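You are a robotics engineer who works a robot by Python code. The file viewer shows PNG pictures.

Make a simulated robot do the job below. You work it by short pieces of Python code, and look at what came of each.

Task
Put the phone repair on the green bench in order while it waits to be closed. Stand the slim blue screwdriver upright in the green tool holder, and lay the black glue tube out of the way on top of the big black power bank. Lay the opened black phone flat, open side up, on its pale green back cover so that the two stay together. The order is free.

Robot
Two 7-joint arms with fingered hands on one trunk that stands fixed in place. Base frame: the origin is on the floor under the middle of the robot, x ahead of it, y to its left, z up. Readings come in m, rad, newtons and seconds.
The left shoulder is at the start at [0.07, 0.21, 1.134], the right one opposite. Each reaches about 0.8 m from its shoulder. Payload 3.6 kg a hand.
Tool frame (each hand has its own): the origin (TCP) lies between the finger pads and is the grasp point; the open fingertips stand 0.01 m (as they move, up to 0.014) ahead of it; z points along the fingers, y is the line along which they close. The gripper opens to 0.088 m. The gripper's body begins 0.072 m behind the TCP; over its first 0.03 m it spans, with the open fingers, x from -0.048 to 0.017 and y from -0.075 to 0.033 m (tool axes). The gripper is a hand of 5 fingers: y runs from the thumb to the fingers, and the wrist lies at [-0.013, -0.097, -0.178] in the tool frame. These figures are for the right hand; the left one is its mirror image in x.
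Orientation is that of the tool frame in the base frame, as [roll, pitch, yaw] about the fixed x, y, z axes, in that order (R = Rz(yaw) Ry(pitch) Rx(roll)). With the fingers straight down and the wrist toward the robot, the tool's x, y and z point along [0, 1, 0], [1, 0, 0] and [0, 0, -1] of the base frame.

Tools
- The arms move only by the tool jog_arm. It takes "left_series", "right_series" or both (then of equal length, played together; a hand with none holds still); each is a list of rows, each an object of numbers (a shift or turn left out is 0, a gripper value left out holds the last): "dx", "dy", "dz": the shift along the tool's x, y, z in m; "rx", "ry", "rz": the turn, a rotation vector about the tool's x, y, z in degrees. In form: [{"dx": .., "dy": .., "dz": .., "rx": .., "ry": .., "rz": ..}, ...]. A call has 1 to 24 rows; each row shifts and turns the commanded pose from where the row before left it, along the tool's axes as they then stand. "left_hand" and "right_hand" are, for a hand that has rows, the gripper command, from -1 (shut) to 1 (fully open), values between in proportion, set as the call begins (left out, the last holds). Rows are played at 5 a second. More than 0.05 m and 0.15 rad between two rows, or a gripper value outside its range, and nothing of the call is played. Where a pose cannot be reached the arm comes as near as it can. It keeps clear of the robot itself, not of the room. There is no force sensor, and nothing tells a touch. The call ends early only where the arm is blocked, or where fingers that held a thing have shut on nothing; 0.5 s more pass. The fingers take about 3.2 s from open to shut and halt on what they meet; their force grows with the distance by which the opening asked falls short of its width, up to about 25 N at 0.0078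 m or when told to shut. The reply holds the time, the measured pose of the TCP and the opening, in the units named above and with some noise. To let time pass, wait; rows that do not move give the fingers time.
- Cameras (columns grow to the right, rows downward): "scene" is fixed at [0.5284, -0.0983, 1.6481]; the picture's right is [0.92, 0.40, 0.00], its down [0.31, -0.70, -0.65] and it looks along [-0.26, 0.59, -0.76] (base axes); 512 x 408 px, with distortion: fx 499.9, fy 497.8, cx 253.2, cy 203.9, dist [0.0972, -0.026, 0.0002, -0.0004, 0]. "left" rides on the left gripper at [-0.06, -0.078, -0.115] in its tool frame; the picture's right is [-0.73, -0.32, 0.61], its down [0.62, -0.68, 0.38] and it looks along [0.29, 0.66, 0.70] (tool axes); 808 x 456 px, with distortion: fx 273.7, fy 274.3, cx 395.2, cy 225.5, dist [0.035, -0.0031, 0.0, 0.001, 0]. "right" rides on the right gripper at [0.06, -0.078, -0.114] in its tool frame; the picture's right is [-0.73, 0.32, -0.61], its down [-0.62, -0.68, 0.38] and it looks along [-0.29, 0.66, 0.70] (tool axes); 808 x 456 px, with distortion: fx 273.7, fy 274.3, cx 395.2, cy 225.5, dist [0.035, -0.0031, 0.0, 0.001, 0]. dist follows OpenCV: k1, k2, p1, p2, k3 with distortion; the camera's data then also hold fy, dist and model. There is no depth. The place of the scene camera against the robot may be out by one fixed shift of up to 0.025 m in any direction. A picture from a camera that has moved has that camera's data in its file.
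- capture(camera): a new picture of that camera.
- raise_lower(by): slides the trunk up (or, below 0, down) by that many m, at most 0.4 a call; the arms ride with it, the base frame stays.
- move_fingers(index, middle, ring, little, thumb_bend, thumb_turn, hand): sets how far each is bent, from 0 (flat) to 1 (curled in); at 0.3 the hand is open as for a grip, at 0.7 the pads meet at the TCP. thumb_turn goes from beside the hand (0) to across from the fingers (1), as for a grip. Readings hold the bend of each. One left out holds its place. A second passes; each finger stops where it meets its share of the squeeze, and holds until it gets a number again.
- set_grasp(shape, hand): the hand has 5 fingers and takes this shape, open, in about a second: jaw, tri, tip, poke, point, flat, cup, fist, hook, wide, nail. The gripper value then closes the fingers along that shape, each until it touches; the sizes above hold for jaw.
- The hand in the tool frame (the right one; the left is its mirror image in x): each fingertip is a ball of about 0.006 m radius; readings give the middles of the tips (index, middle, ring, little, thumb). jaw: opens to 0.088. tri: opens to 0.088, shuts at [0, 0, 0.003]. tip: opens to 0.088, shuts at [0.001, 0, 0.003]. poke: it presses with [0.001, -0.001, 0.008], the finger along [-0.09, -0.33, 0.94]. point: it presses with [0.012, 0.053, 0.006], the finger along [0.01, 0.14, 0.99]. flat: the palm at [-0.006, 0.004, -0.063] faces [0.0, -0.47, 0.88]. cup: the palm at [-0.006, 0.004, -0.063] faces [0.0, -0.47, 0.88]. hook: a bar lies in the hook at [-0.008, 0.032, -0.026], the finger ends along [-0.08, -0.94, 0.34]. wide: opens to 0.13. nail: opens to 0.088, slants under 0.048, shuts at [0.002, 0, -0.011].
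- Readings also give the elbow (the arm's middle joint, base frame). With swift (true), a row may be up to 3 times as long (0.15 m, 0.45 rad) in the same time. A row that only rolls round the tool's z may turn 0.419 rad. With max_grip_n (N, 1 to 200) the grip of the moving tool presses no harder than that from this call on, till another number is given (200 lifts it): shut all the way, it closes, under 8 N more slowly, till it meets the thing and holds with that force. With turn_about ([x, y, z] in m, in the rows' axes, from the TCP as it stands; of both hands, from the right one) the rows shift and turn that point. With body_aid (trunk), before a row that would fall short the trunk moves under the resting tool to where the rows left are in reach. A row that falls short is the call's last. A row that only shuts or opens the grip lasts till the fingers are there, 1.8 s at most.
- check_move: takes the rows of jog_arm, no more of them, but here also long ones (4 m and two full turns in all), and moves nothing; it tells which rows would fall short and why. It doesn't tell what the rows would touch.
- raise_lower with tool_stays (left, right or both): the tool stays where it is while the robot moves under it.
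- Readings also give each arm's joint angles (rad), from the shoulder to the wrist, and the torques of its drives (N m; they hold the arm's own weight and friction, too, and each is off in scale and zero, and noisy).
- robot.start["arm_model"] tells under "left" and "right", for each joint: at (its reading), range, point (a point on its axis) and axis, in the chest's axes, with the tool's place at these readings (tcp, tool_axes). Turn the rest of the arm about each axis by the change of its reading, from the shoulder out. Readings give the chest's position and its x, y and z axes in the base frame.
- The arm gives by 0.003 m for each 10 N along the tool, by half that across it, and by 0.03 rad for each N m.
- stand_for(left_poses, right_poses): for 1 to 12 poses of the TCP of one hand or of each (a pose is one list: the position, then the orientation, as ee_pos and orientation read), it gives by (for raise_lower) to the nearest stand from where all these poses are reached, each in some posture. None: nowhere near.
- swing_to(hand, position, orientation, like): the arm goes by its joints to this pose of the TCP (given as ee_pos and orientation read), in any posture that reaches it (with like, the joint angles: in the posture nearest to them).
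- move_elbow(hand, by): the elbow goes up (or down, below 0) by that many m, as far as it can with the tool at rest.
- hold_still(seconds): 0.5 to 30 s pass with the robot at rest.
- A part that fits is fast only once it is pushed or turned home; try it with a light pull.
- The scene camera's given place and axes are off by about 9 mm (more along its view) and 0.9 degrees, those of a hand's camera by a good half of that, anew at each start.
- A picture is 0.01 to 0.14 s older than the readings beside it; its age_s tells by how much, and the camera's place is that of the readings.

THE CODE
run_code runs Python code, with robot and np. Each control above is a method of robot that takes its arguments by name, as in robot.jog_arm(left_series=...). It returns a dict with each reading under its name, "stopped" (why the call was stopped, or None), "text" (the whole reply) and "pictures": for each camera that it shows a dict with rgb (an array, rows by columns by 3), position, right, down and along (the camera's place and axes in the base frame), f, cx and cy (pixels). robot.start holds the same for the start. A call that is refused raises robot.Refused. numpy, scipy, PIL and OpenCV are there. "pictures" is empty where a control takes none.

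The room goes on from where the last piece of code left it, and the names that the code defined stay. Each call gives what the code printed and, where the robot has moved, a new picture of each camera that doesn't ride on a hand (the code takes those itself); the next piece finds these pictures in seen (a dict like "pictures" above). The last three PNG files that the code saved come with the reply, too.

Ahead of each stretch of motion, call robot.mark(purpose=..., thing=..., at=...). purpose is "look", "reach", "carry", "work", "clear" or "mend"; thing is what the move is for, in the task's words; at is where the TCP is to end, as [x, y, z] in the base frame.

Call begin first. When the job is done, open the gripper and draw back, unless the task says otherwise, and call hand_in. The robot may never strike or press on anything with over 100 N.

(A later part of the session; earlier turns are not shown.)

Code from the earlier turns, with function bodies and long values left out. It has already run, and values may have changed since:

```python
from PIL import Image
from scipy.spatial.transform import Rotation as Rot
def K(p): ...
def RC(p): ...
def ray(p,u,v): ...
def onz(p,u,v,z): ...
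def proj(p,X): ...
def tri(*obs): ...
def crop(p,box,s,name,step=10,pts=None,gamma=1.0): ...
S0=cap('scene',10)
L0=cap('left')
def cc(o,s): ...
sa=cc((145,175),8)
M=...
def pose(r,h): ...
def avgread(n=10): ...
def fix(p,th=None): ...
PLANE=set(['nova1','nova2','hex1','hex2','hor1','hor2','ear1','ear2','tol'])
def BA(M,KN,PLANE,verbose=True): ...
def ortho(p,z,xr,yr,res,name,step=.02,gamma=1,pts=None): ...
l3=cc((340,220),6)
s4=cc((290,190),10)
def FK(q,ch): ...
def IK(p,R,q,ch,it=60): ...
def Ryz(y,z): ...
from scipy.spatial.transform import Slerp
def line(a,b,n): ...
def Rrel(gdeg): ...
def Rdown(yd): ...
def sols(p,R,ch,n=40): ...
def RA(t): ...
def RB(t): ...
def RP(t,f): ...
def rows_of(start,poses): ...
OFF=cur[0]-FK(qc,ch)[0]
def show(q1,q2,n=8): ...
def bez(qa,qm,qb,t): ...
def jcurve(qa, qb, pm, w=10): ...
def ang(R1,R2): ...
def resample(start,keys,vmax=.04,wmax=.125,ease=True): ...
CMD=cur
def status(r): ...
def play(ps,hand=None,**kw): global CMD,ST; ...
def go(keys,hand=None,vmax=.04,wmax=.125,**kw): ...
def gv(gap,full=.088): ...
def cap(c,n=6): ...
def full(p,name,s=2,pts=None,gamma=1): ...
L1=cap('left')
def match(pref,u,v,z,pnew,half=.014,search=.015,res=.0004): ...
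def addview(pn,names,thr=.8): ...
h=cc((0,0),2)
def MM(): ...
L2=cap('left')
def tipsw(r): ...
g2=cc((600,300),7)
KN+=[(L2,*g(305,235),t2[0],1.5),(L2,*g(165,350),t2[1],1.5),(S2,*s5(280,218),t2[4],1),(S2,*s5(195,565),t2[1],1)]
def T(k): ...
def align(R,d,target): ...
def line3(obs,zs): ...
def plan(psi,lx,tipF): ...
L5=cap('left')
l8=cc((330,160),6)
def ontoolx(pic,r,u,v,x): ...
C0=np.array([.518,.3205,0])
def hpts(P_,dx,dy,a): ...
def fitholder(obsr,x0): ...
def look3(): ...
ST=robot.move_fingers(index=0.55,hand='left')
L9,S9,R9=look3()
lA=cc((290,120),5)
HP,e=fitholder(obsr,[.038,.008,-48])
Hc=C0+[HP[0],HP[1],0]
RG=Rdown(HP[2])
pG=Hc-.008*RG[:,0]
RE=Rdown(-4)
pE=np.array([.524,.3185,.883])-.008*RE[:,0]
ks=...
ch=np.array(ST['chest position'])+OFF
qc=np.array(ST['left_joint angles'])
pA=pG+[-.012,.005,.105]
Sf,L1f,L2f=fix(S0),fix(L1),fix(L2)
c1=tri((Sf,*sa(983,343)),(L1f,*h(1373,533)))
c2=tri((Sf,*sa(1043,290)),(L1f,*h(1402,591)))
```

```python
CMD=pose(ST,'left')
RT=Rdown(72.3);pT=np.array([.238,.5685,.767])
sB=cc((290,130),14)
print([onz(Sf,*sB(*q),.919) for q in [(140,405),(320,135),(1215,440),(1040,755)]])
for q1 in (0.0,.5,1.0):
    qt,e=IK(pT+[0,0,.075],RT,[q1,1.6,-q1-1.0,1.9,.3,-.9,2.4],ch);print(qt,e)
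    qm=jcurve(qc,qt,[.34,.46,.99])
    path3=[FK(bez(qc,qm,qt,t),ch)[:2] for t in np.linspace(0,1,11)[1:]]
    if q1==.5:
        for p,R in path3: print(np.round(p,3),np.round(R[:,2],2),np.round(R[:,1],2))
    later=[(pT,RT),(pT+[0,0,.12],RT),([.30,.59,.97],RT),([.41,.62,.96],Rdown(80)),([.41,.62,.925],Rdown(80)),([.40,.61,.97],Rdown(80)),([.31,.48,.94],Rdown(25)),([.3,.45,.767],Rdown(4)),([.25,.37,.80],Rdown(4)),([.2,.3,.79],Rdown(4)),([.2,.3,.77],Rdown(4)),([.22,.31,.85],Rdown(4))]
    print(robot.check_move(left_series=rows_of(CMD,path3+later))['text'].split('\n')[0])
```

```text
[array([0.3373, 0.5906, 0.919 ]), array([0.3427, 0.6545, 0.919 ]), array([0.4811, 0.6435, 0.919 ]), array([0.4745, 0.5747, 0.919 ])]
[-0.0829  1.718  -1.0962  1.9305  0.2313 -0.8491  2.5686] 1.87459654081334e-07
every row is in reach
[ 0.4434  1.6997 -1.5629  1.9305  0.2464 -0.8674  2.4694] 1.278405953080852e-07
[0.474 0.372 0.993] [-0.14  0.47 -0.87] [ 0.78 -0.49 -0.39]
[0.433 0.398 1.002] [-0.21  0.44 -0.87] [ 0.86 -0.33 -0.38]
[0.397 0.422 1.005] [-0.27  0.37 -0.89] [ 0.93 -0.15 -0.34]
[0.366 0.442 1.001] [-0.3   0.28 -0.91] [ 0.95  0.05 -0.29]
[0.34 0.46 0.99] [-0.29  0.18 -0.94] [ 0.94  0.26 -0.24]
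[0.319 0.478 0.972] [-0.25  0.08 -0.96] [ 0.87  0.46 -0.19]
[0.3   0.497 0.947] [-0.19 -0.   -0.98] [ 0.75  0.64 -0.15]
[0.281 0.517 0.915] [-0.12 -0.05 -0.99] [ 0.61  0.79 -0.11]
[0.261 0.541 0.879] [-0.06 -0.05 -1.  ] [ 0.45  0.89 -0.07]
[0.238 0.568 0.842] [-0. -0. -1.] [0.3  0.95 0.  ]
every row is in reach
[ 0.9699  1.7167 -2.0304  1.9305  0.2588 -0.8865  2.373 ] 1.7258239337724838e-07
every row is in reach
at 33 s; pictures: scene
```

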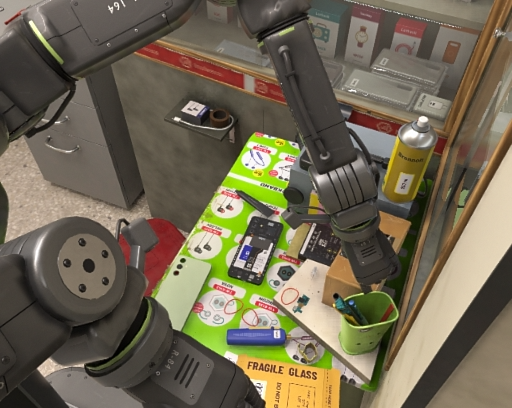

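```python
qt,e=IK(pT+[0,0,.075],RT,[.5,1.6,-1.5,1.9,.3,-.9,2.4],ch);qm=jcurve(qc,qt,[.34,.46,.99])
path3=[FK(bez(qc,qm,qt,t),ch)[:2] for t in np.linspace(0,1,11)[1:]]+[(pT+[0,0,.035],RT)]
robot.mark(purpose='reach',thing='black glue tube',at=[.238,.5685,.767])
go(path3,hand=gv(.04))
L10=cap('left');S10=cap('scene');ST10=ST
full(L10,'a.png',pts=proj(fix(L10),list(tipsw(ST))+[c1[0],c2[0],[.193,.5828,.7644],[.238,.5685,.764]]),gamma=.8)
```

```text
t 38.4 stopped None pos [0.237  0.5691 0.8035] err [-0.001   0.0006  0.0015] rot 0.002 gap 0.0397 
 q [0.162, 1.581, -1.332, 1.813, 0.19, -0.859, 2.538] tq [3.38, 14.74, 3.98, -0.02, -0.14, -0.44, -0.09] 
 tips [[-0.0072, 0.026, 0.0034], [0.0073, 0.026, 0.0034], [0.0211, -0.0064, -0.0464], [0.0314, -0.0071, -0.0523], [0.0006, -0.0269, 0.0033]] [0.52, 0.52, 0.95, 0.96, 0.52, 1.0] chest [0.0027, 0.0021, 1.2726]
at 38 s; pictures: scene, a.png
```

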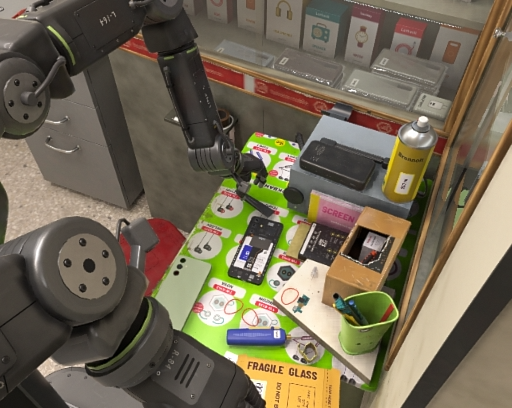

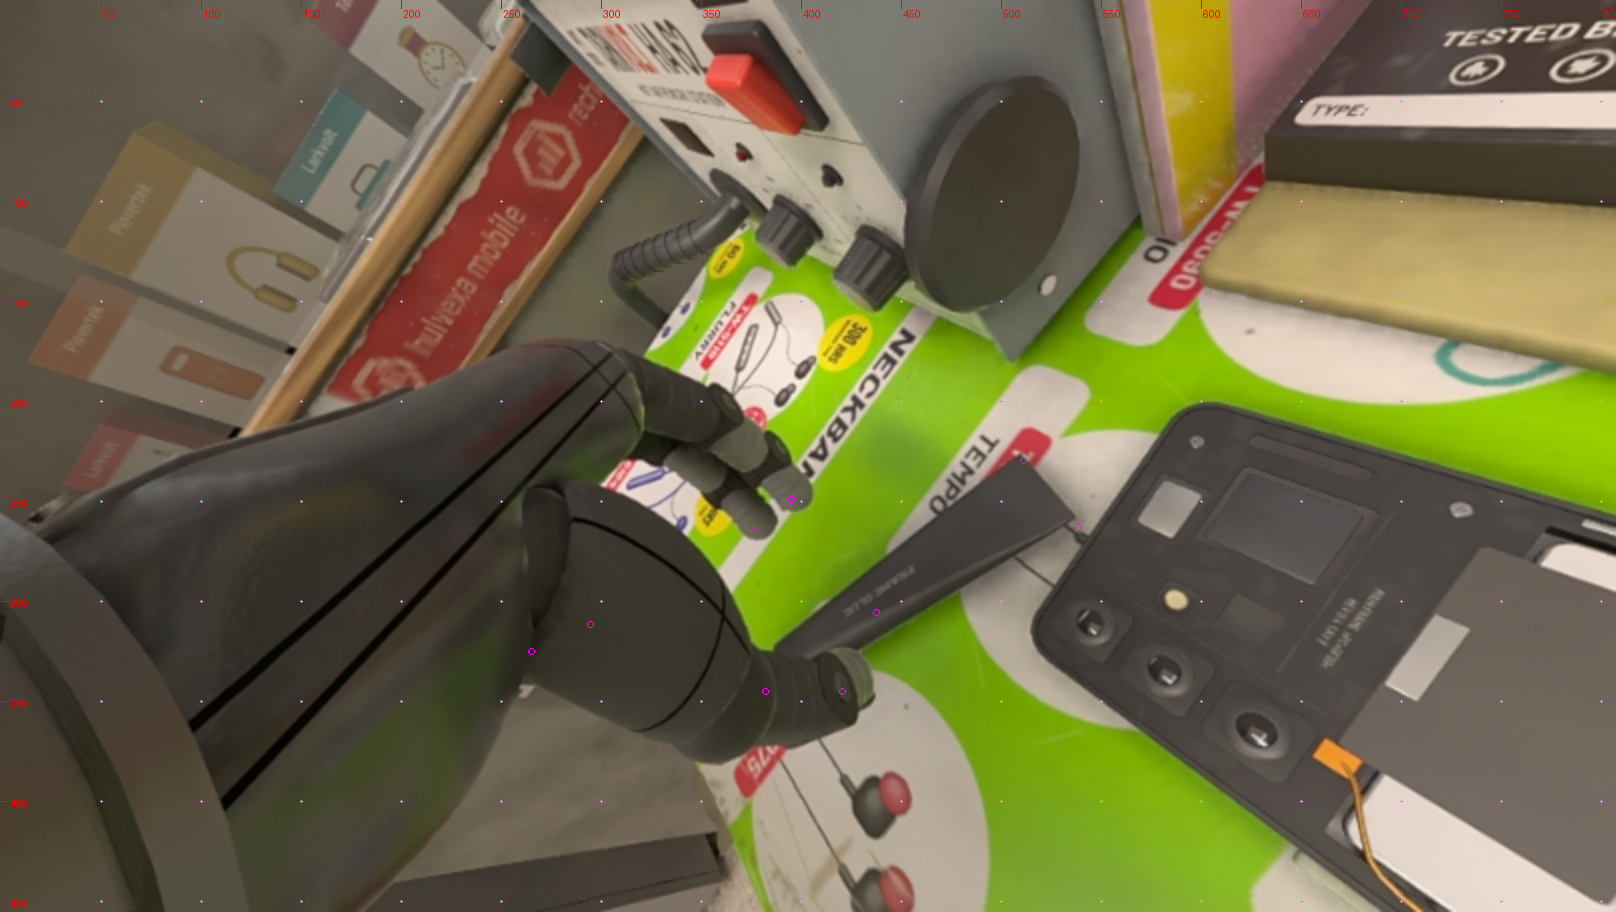

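```python
lC=cc((670,230),10);sC=cc((222,178),20)
M['cr1']=[(S0,*sC(918,797)),(L1,*lC(160,363)),(L10,*h(1076,519))]
M['cr2']=[(S0,*sC(1060,672)),(L1,*lC(315,665)),(L10,*h(1021,456))]
M['led'].append((L10,*h(1176,600)));M['or1'].append((L10,*h(1338,759)))
M['pinkbud']=[(S0,*sC(188,612)),(L10,*h(895,793))];PLANE.add('pinkbud')
M['tempoT']=[(L1,*lC(483,766)),(L10,*h(990,442))];PLANE.add('tempoT')
M['lens3']=[(L1,*h(1396,467)),(L10,*h(1090,627))]
TH,Z0=BA(MM(),KN,PLANE,False);print(TH.reshape(3,6),Z0)
for k in ['cr1','cr2','led','or1','pinkbud','tempoT','lens3','pb1','pb2']: print(k,T(k)[0],np.round(T(k)[1],4))
ortho(L10,.764,(.17,.37),(.46,.63),.0002,'a.png',step=.01,gamma=.7,pts=[pT]);
ortho(S0,.764,(.17,.37),(.46,.63),.0002,'b.png',step=.01,gamma=.7,pts=[pT]);
```

```text
[[ 0.0019  0.0092  0.0002 -0.0145  0.0058  0.0097]
 [-0.0013 -0.0043  0.0068  0.0033  0.0063  0.0065]
 [ 0.0053 -0.0011 -0.0008  0.0049 -0.001   0.0053]] 0.7588976204508285
cr1 [0.2925 0.5392 0.7641] [0.0007 0.0005 0.0003]
cr2 [0.3002 0.5621 0.7636] [0.0004 0.0004 0.0001]
led [0.288  0.5121 0.7654] [0.0006 0.0002 0.0003 0.0003]
or1 [0.279  0.4802 0.765 ] [0.0004 0.0001 0.0002 0.0003]
pinkbud [0.2043 0.5353 0.7578] [0.0004 0.0004]
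tempoT [0.2988 0.5727 0.7624] [0.0009 0.0009]
lens3 [0.2723 0.5213 0.767 ] [0. 0.]
pb1 [0.3648 0.6056 0.9163] [0.0006 0.0006]
pb2 [0.3683 0.6284 0.923 ] [0.0002 0.0002]
at 38 s; pictures: a.png, b.png
```

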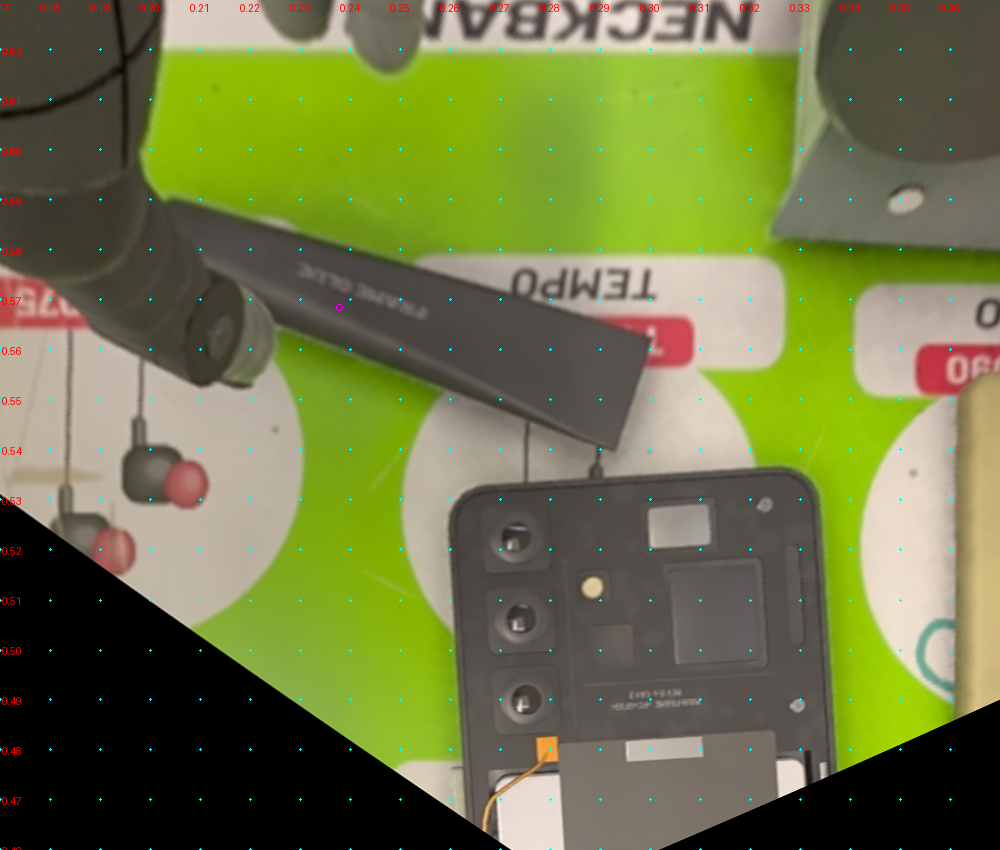

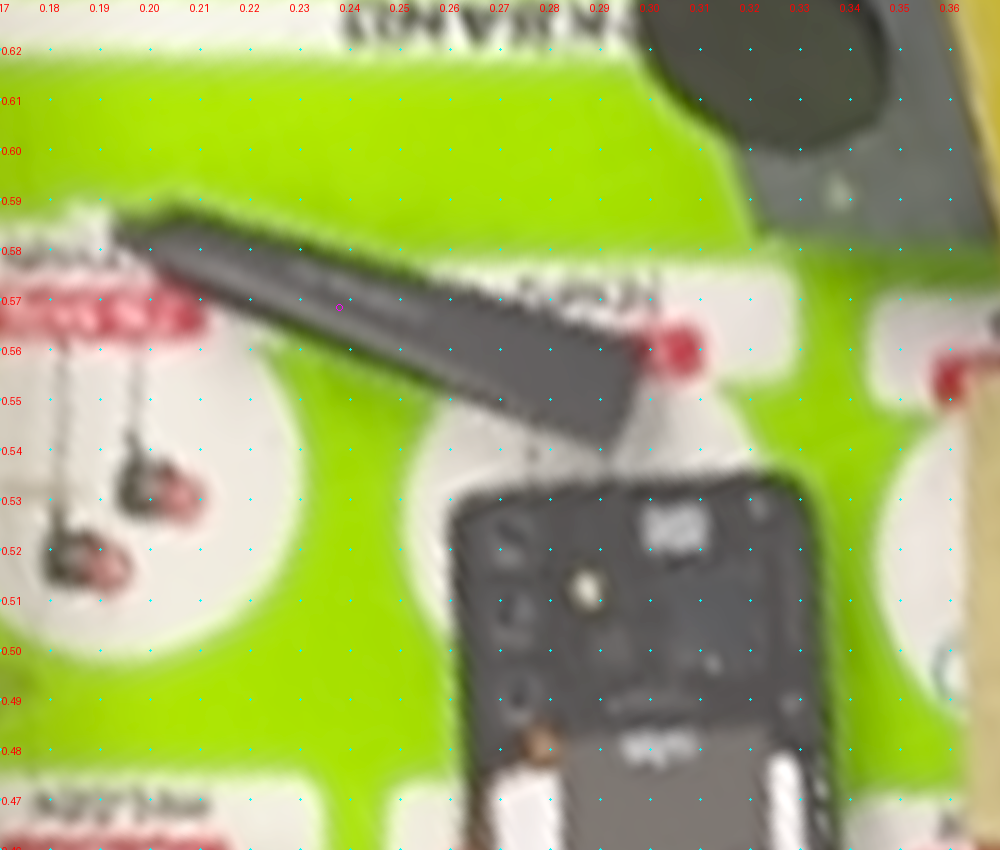

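```python
pg=np.array([.238,.5697,.766])
play([(pg+[0,0,.024],RT),(pg+[0,0,.011],RT),(pg+[0,0,.003],RT),(pg,RT)],hand=gv(.032))
play([(pg,RT)]*5,hand=-1,max_grip_n=6)
L11=cap('left',3);S11=cap('scene',3)
crop(L11,(320,170,600,390),5,'a.png',20,pts=proj(fix(L11),list(tipsw(ST))+[T('cr1')[0],T('cr2')[0]]),gamma=.7)
crop(S11,(205,150,295,230),12,'b.png',gamma=.6)
```

```text
t 39.8 stopped None pos [0.2392 0.572  0.7691] err [0.0012 0.0023 0.0031] rot 0.0038 gap 0.0306 
 q [0.148, 1.475, -1.333, 1.682, 0.157, -0.831, 2.546] tq [1.35, 12.07, 1.87, 0.26, 0.24, 0.29, -0.17] 
 tips [[-0.007, 0.0207, 0.0038], [0.0077, 0.0215, 0.0031], [0.0211, -0.0064, -0.0464], [0.0314, -0.0071, -0.0523], [0.0002, -0.0201, 0.0021]] [0.56, 0.56, 0.95, 0.96, 0.57, 1.0] chest [0.0024, 0.0, 1.2723]
t 42.2 stopped None pos [0.2388 0.5698 0.7689] err [0.0008 0.0001 0.0029] rot 0.0037 gap 0.0144 
 q [0.148, 1.477, -1.333, 1.688, 0.161, -0.829, 2.546] tq [2.06, 13.75, 2.82, -0.75, -0.1, -0.41, -0.07] 
 tips [[-0.0069, 0.0109, 0.0037], [0.0073, 0.0108, 0.0031], [0.021, -0.0058, -0.0531], [0.0314, -0.0067, -0.0581], [0.0001, -0.0173, 0.0031]] [0.65, 0.66, 1.0, 1.0, 0.61, 1.0] chest [0.0022, -0.0001, 1.2721]
at 42 s; pictures: scene, a.png, b.png
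```

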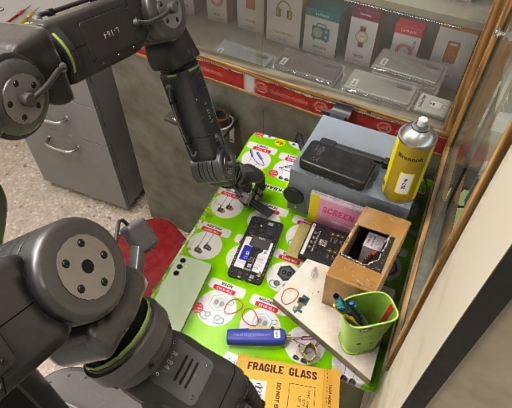

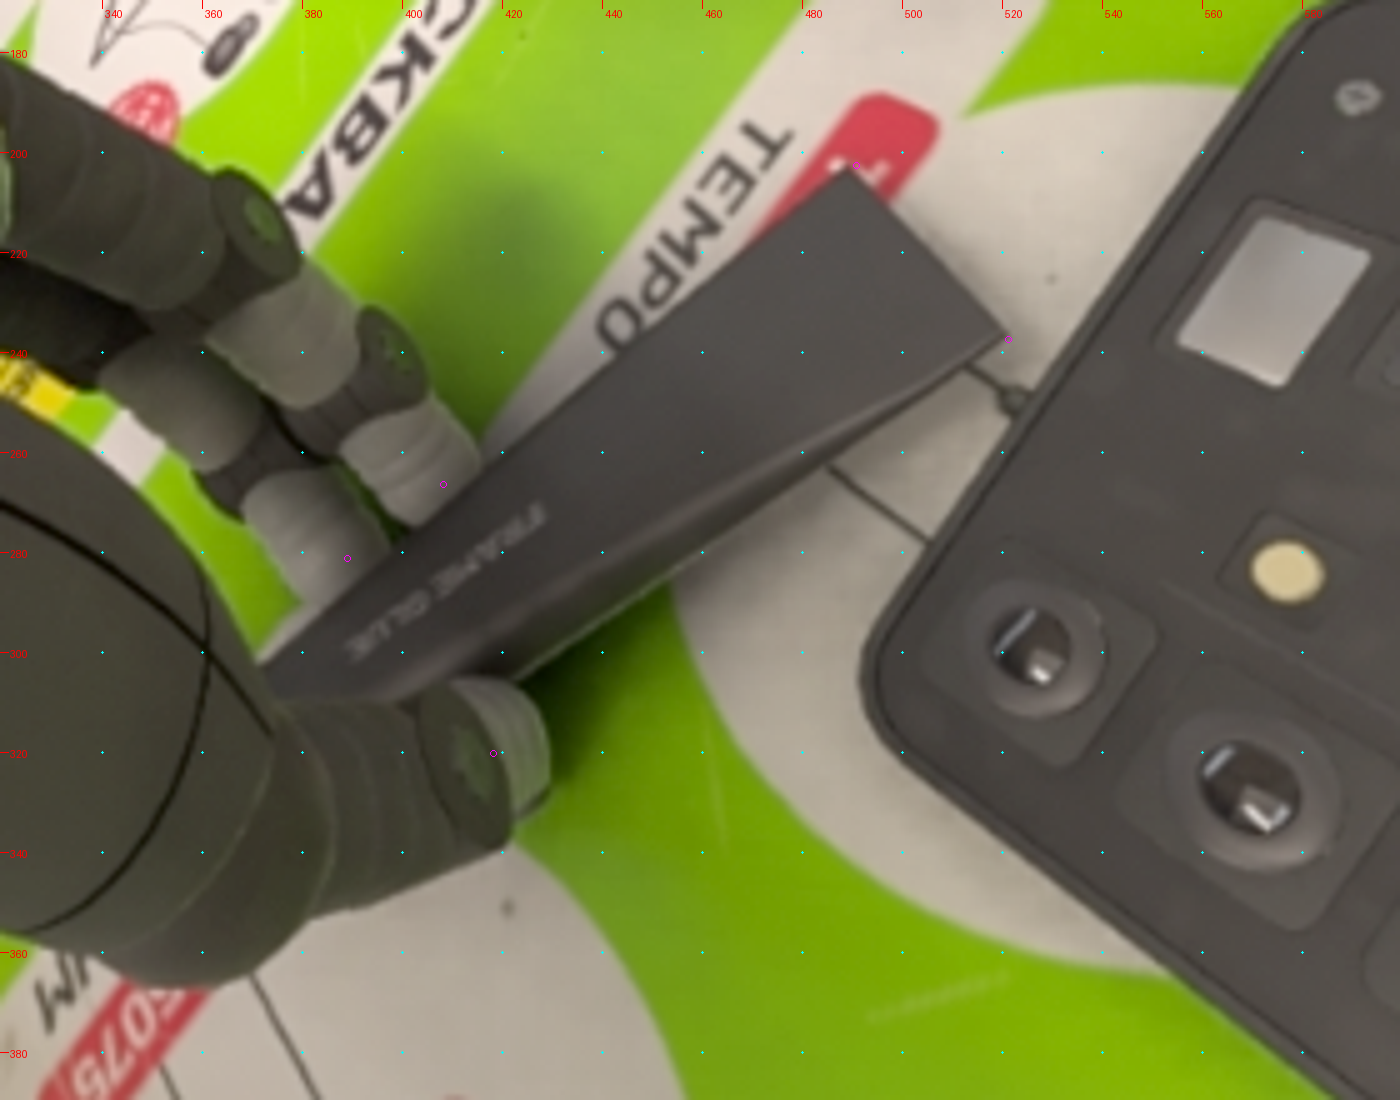

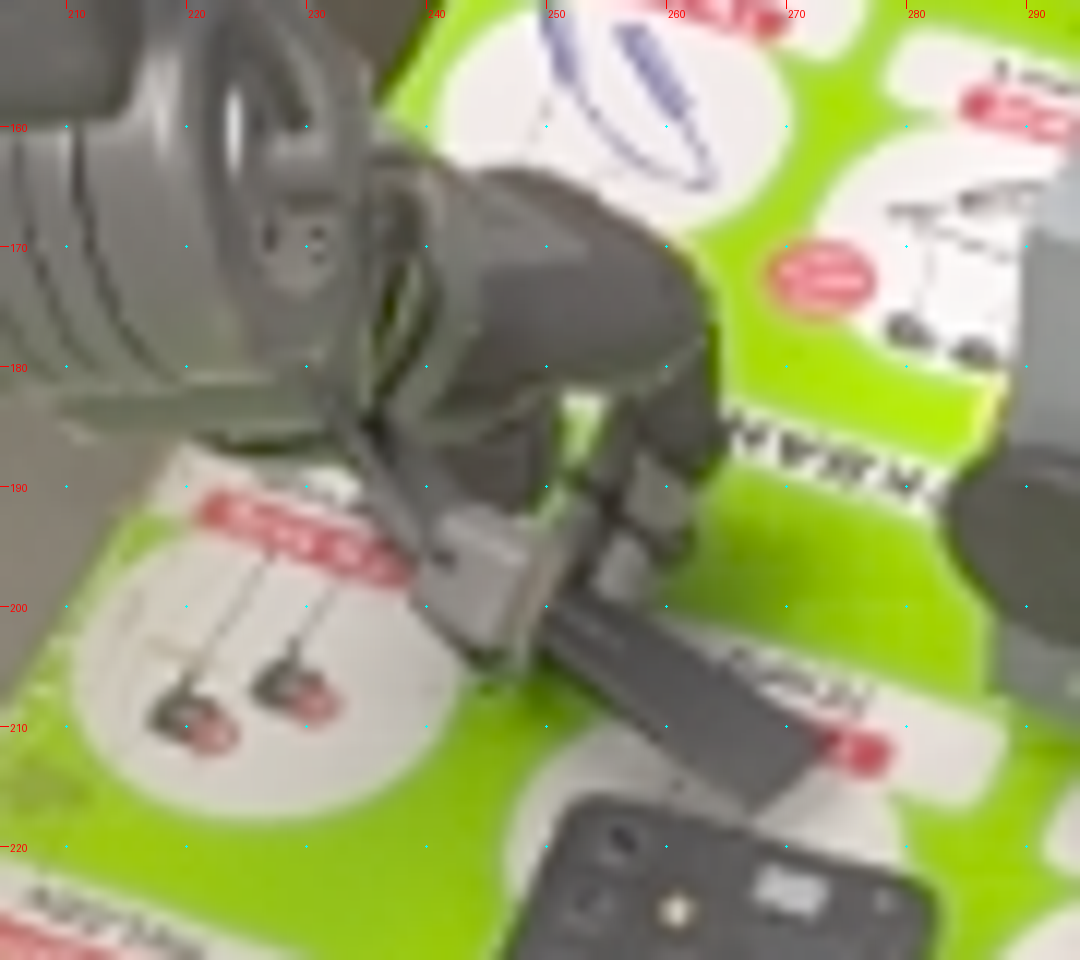

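```python
RB_=Rdown(84)
ks=[(pg+[0,0,.03],RT),([.24,.565,.87],Rdown(74)),([.262,.57,.938],Rdown(77)),([.32,.595,.962],Rdown(81)),([.385,.614,.962],RB_),([.407,.619,.948],RB_)]
first=[(pg+[0,0,.006],RT)]
ps=first+resample(first[-1],ks,.032,.1)
c=robot.check_move(left_series=rows_of(CMD,ps+[([.407,.619,.915],RB_)]))['text'];print(c,len(ps))
if c.startswith('every'):
    robot.mark(purpose='carry',thing='black glue tube',at=[.407,.619,.928])
    play(ps)
    L12=cap('left',4);S12=cap('scene',4);ST12=ST
    full(L12,'a.png',gamma=.7);crop(S12,(280,90,440,220),8,'b.png',gamma=.6)
```

```text
every row is in reach
left fingertips at the last pose, as now bent (base frame): [[0.414, 0.629, 0.913], [0.4, 0.63, 0.913], [0.385, 0.615, 0.969], [0.376, 0.616, 0.974], [0.405, 0.602, 0.913]] 13
t 45.4 stopped None pos [0.4071 0.619  0.9502] err [ 0.0001 -0.      0.0022] rot 0.0053 gap 0.0133 
 q [0.342, 1.459, -0.695, 1.571, 0.775, -1.281, 1.77] tq [6.89, 15.75, 7.46, 0.34, -0.59, -0.02, -0.02] 
 tips [[-0.0079, 0.0116, 0.0025], [0.0088, 0.0107, 0.0032], [0.0208, -0.0023, -0.0552], [0.0308, -0.0048, -0.0589], [0.0002, -0.016, 0.0031]] [0.65, 0.66, 1.0, 1.0, 0.62, 1.0] chest [0.0029, 0.0023, 1.2732]
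at 45 s; pictures: scene, a.png, b.png
```

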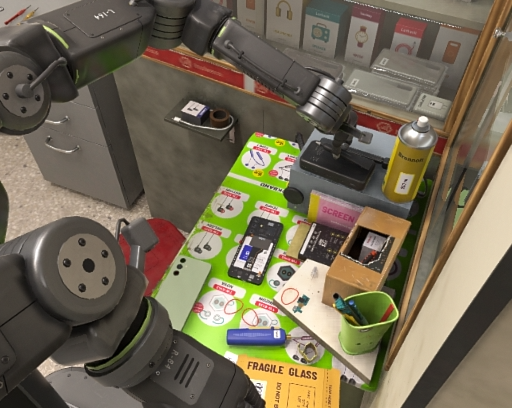

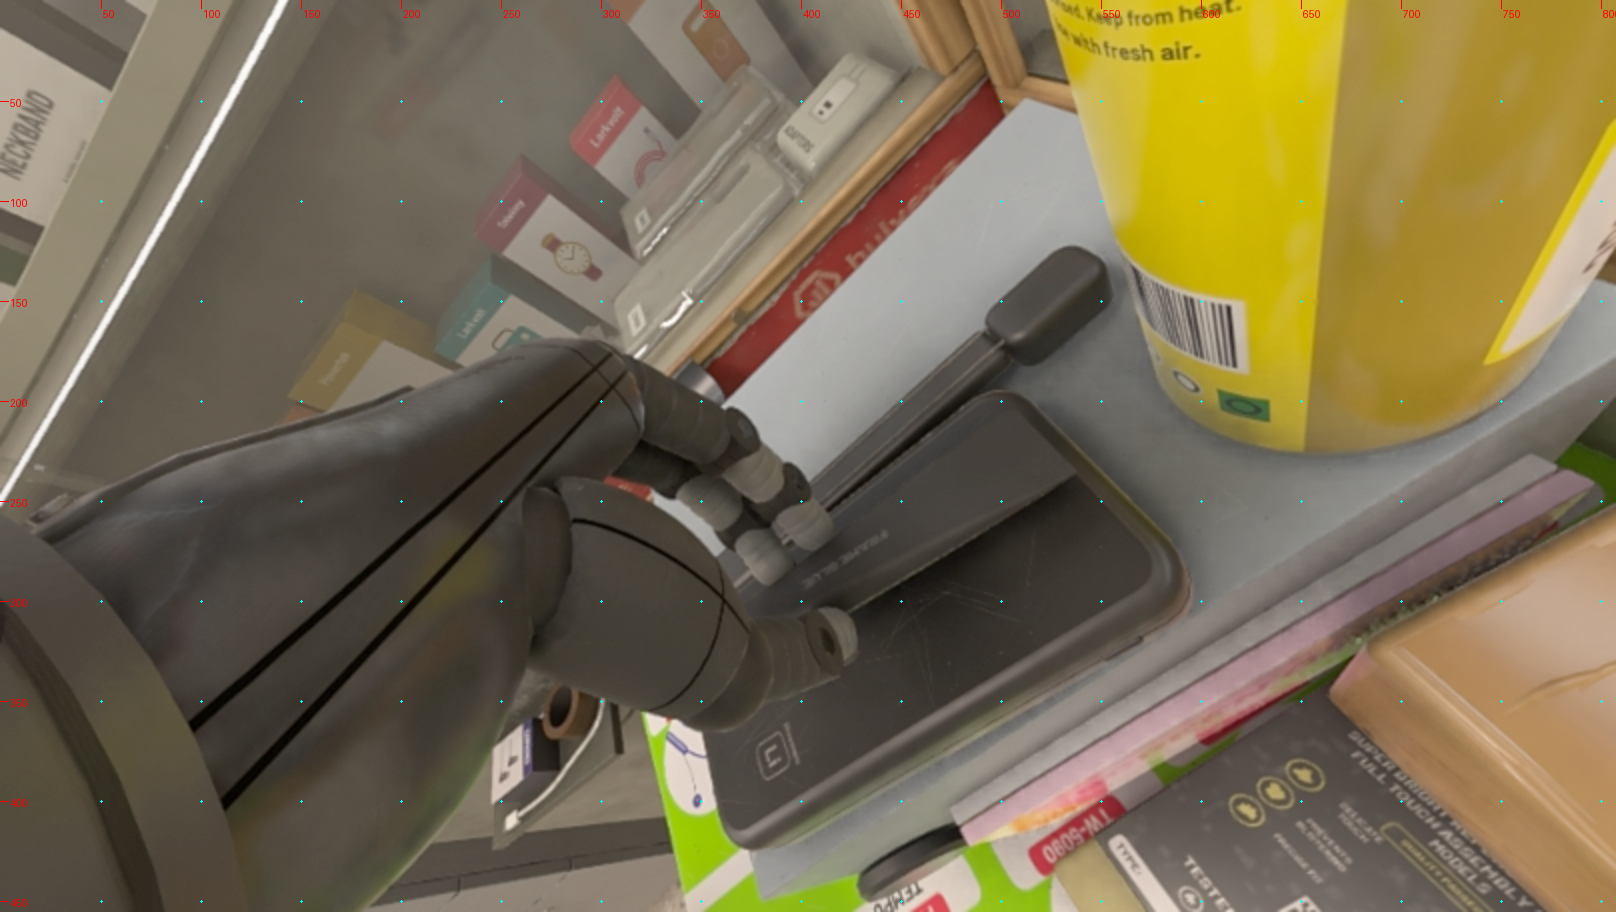

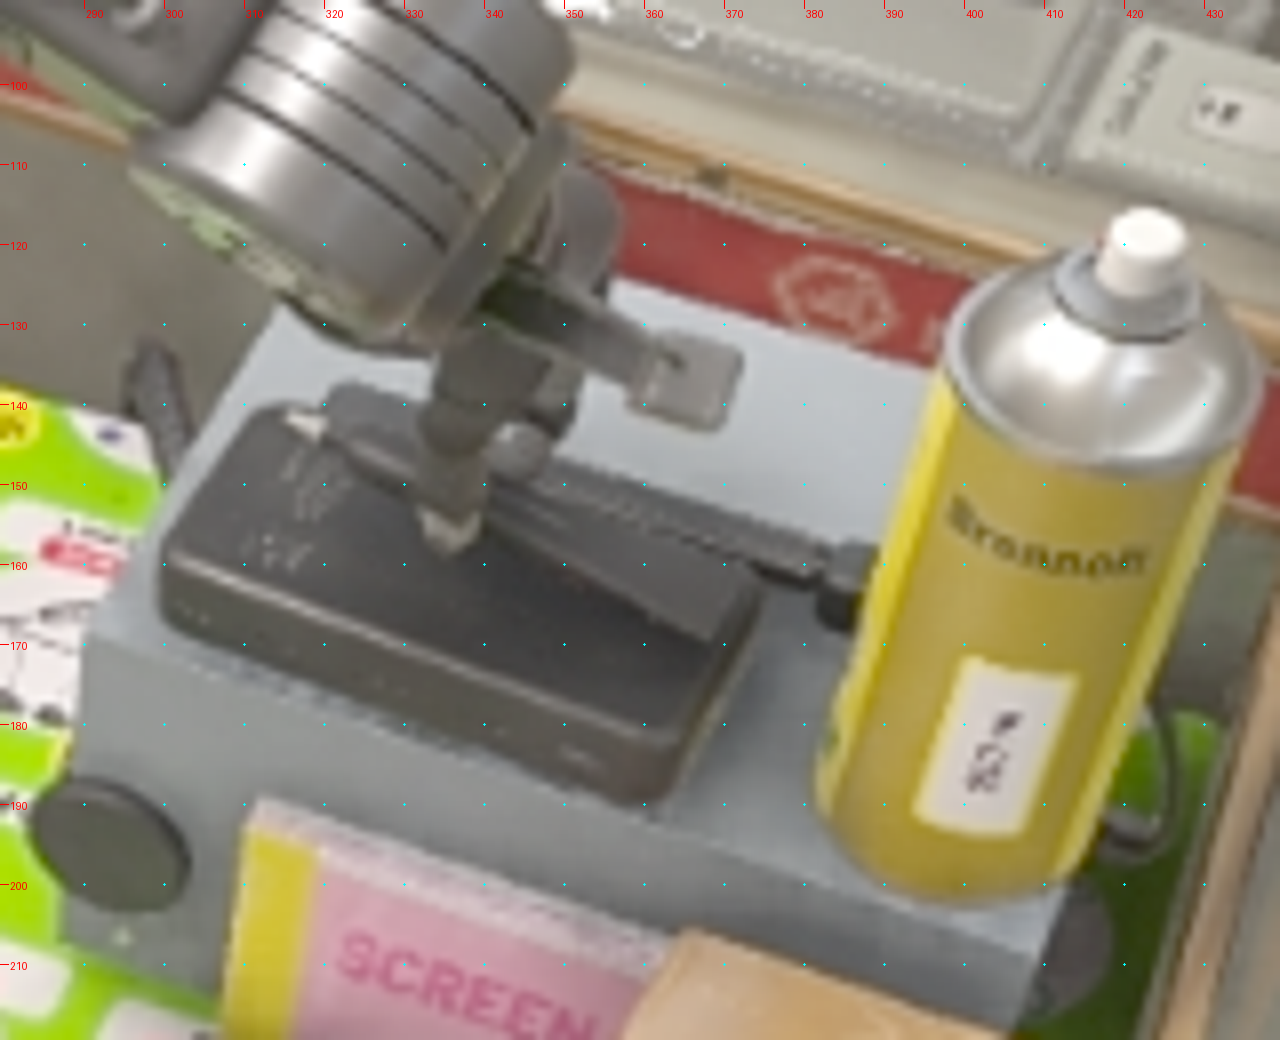

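```python
print(tri((fix(L12),*h(773,755)),(fix(L0),*l3(418,1222)),(fix(S0),*sB(335,402))))
print(tri((fix(L12),*h(773,755)),(fix(L0),*l3(418,1222))))
sD=cc((280,90),8)
print('crimp',tri((fix(L12),*h(1079,474)),(fix(S12),*sD(712,645))),'nozzle',onz(fix(S12),*sD(285,418),.945))
ims=[ortho(p,.921,(.32,.50),(.55,.68),.0003,None) for p in (L12,L0,S0)]
Image.fromarray((255*(np.vstack(ims)/255.)**.5).astype(np.uint8)).save('a.png')
```

```text
(array([0.3624, 0.6017, 0.9206]), [np.float64(0.0005777130664108382), np.float64(0.0006458505091224041), np.float64(0.0011376971610349191)])
(array([0.3618, 0.6017, 0.9208]), [np.float64(0.00012352344186840236), np.float64(0.00012352344186809813)])
crimp (array([0.4743, 0.6012, 0.9309]), [np.float64(0.0003910216119690713), np.float64(0.000391021611969)]) nozzle [0.3574 0.6228 0.945 ]
at 45 s; pictures: a.png
```

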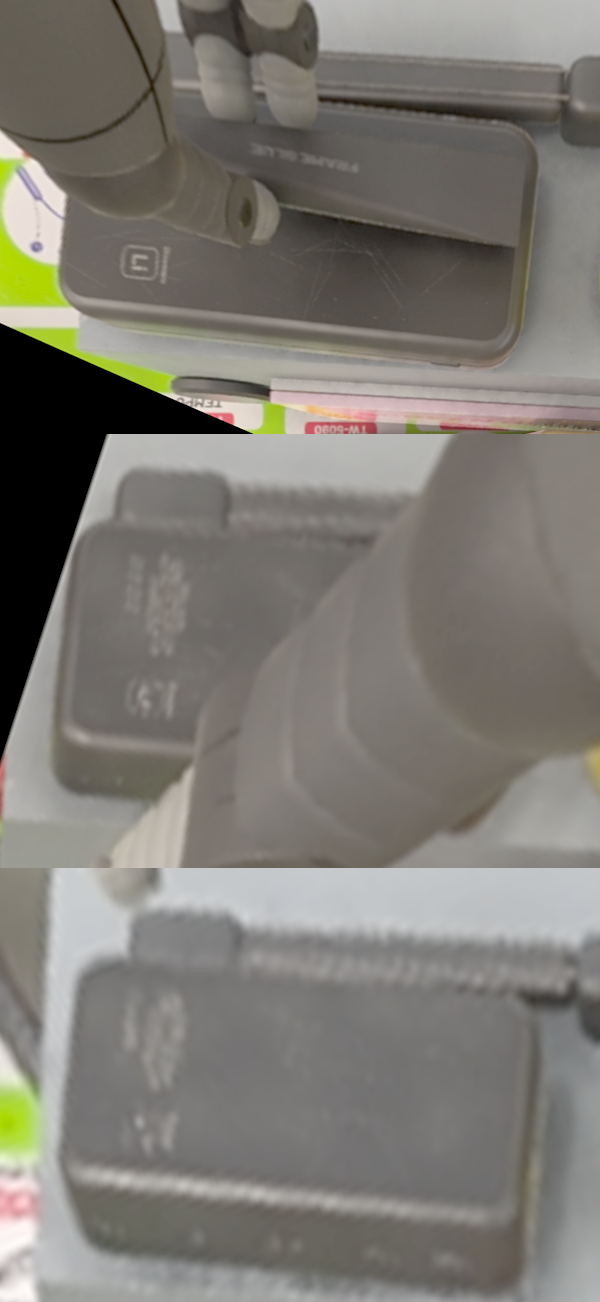

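```python
pp=np.array([.4035,.6185,.9295])
play([(pp+[.001,0,.012],RB_),(pp+[0,0,.006],RB_),(pp+[0,0,.002],RB_),(pp,RB_)])
L13=cap('left',3);S13=cap('scene',3)
crop(L13,(320,140,660,440),4,'a.png',20,gamma=.55);crop(S13,(280,90,440,220),8,'b.png',gamma=.6)
```

```text
t 46.5 stopped None pos [0.4038 0.6196 0.9349] err [0.0003 0.0011 0.0054] rot 0.0092 gap 0.0136 
 q [0.321, 1.442, -0.709, 1.553, 0.749, -1.25, 1.794] tq [4.1, 11.66, 4.78, -0.13, 0.22, 0.21, -0.16] 
 tips [[-0.007, 0.0109, 0.0028], [0.0086, 0.0105, 0.003], [0.0208, -0.0023, -0.0552], [0.0308, -0.0048, -0.0589], [0.0002, -0.016, 0.0031]] [0.65, 0.66, 1.0, 1.0, 0.62, 1.0] chest [0.0019, 0.0014, 1.2728]
at 47 s; pictures: scene, a.png, b.png
```

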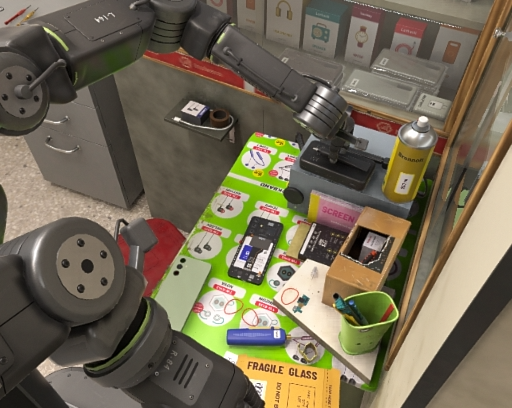

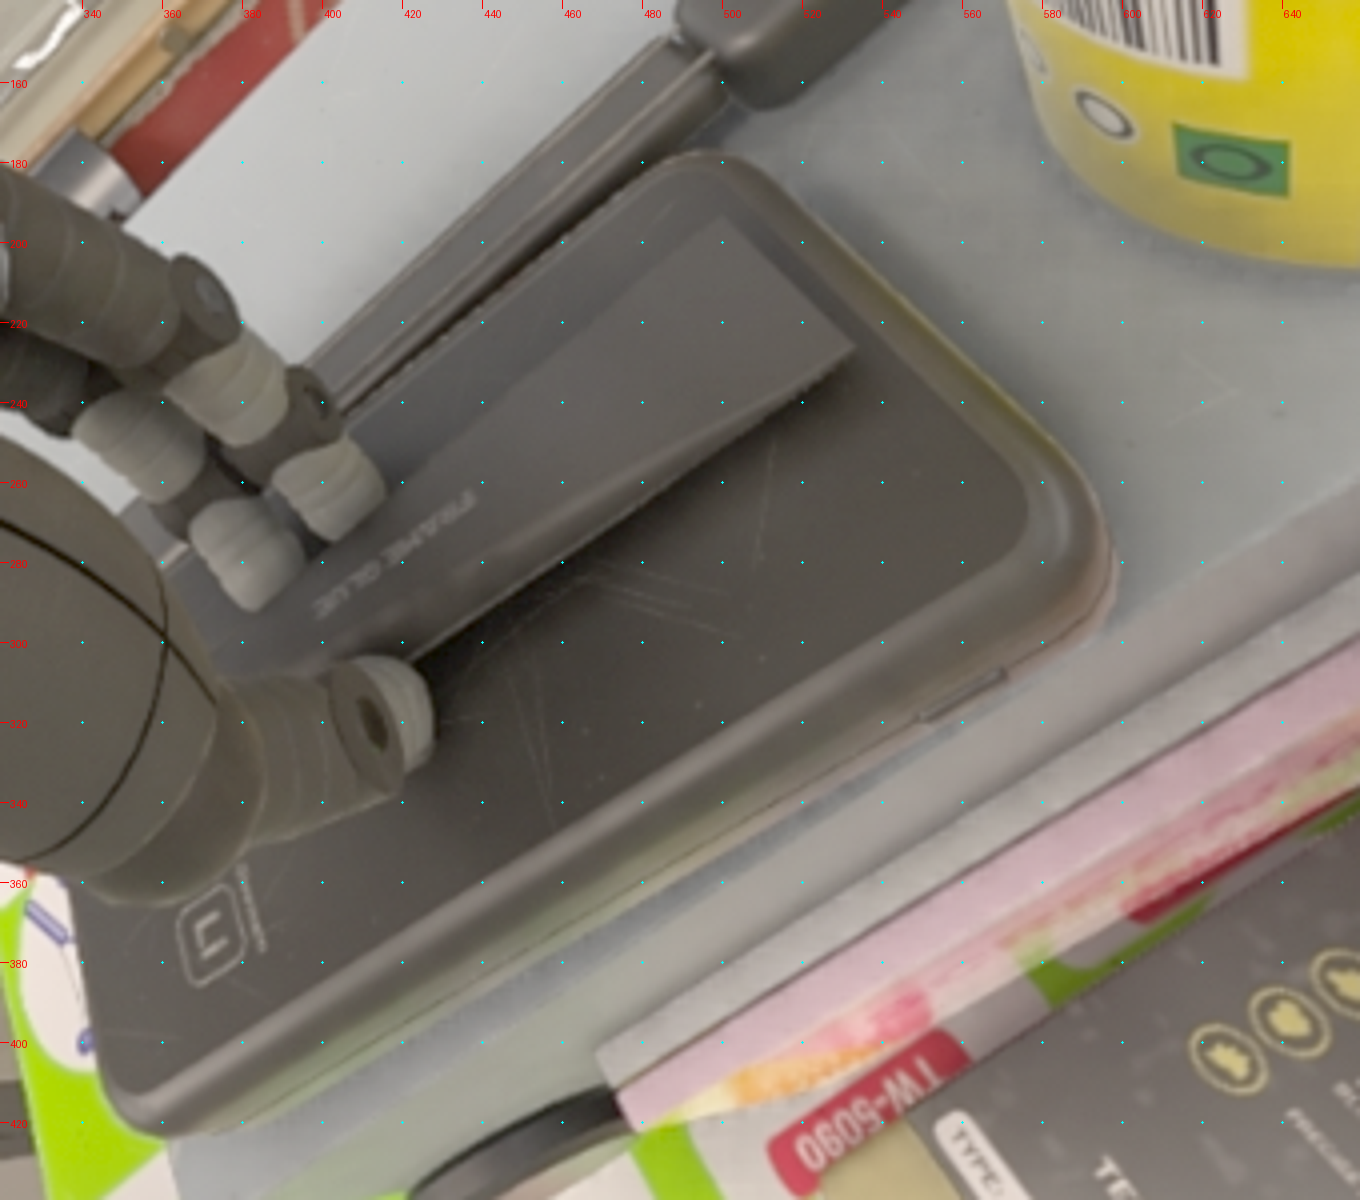

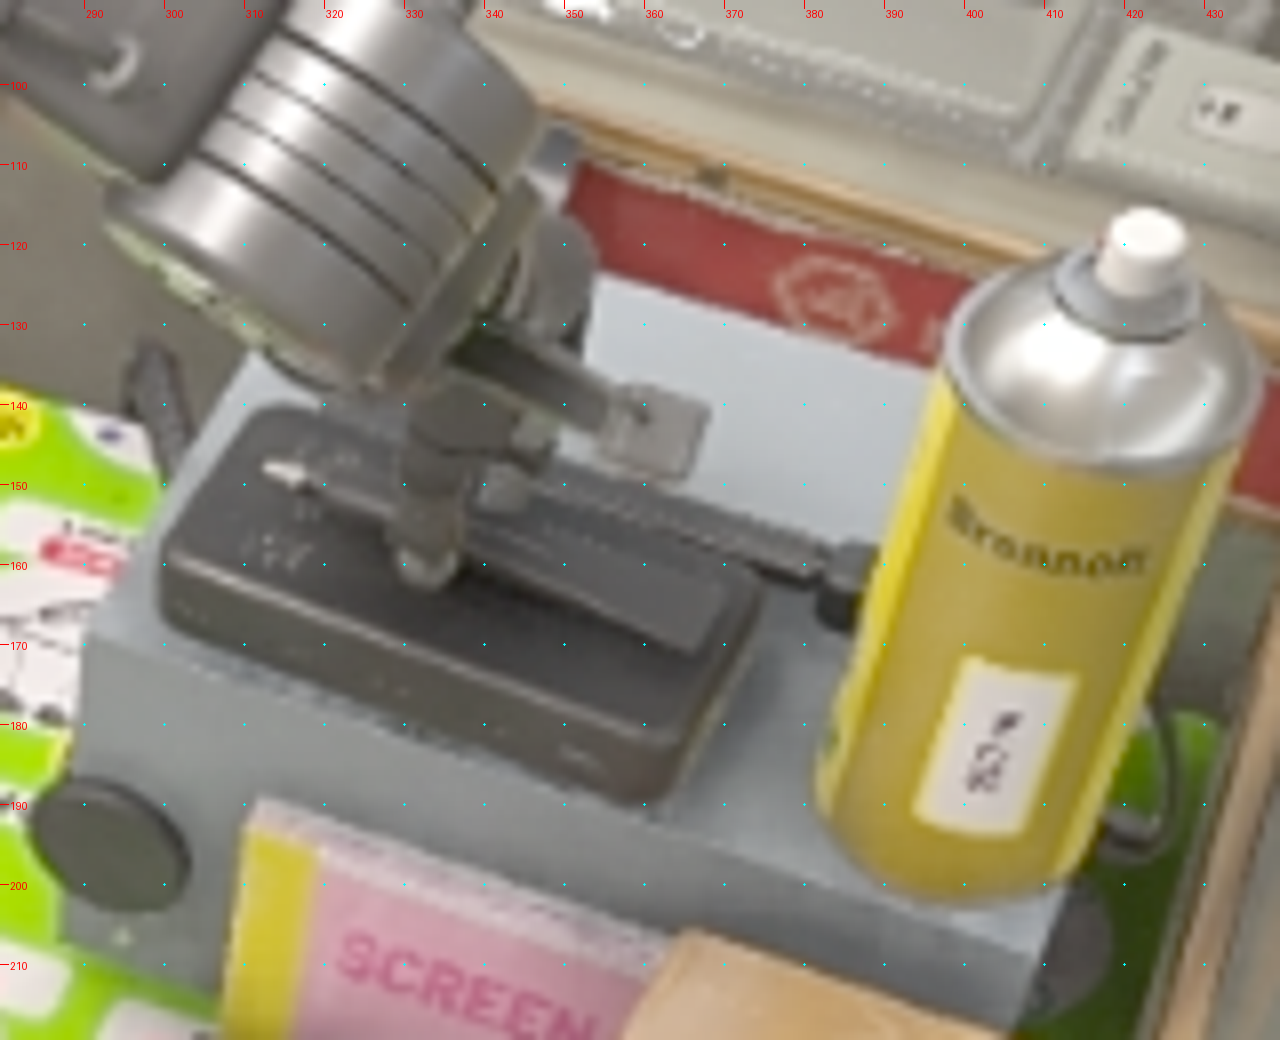

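```python
ortho(L1,.766,(.14,.38),(.30,.56),.00025,'a.png',step=.01,gamma=.7);
ortho(S0,.765,(.14,.38),(.20,.56),.0003,'b.png',step=.01,gamma=1);
crop(L2,(330,255,480,335),10,'c.png',gamma=.7,pts=proj(fix(L2),[[.231,.378,z] for z in (.759,.765)]+[[.160,.375,z] for z in (.759,.765)]+[[.27,.378,z] for z in (.759,.766)]))
```

```text
at 47 s; pictures: a.png, b.png, c.png
```

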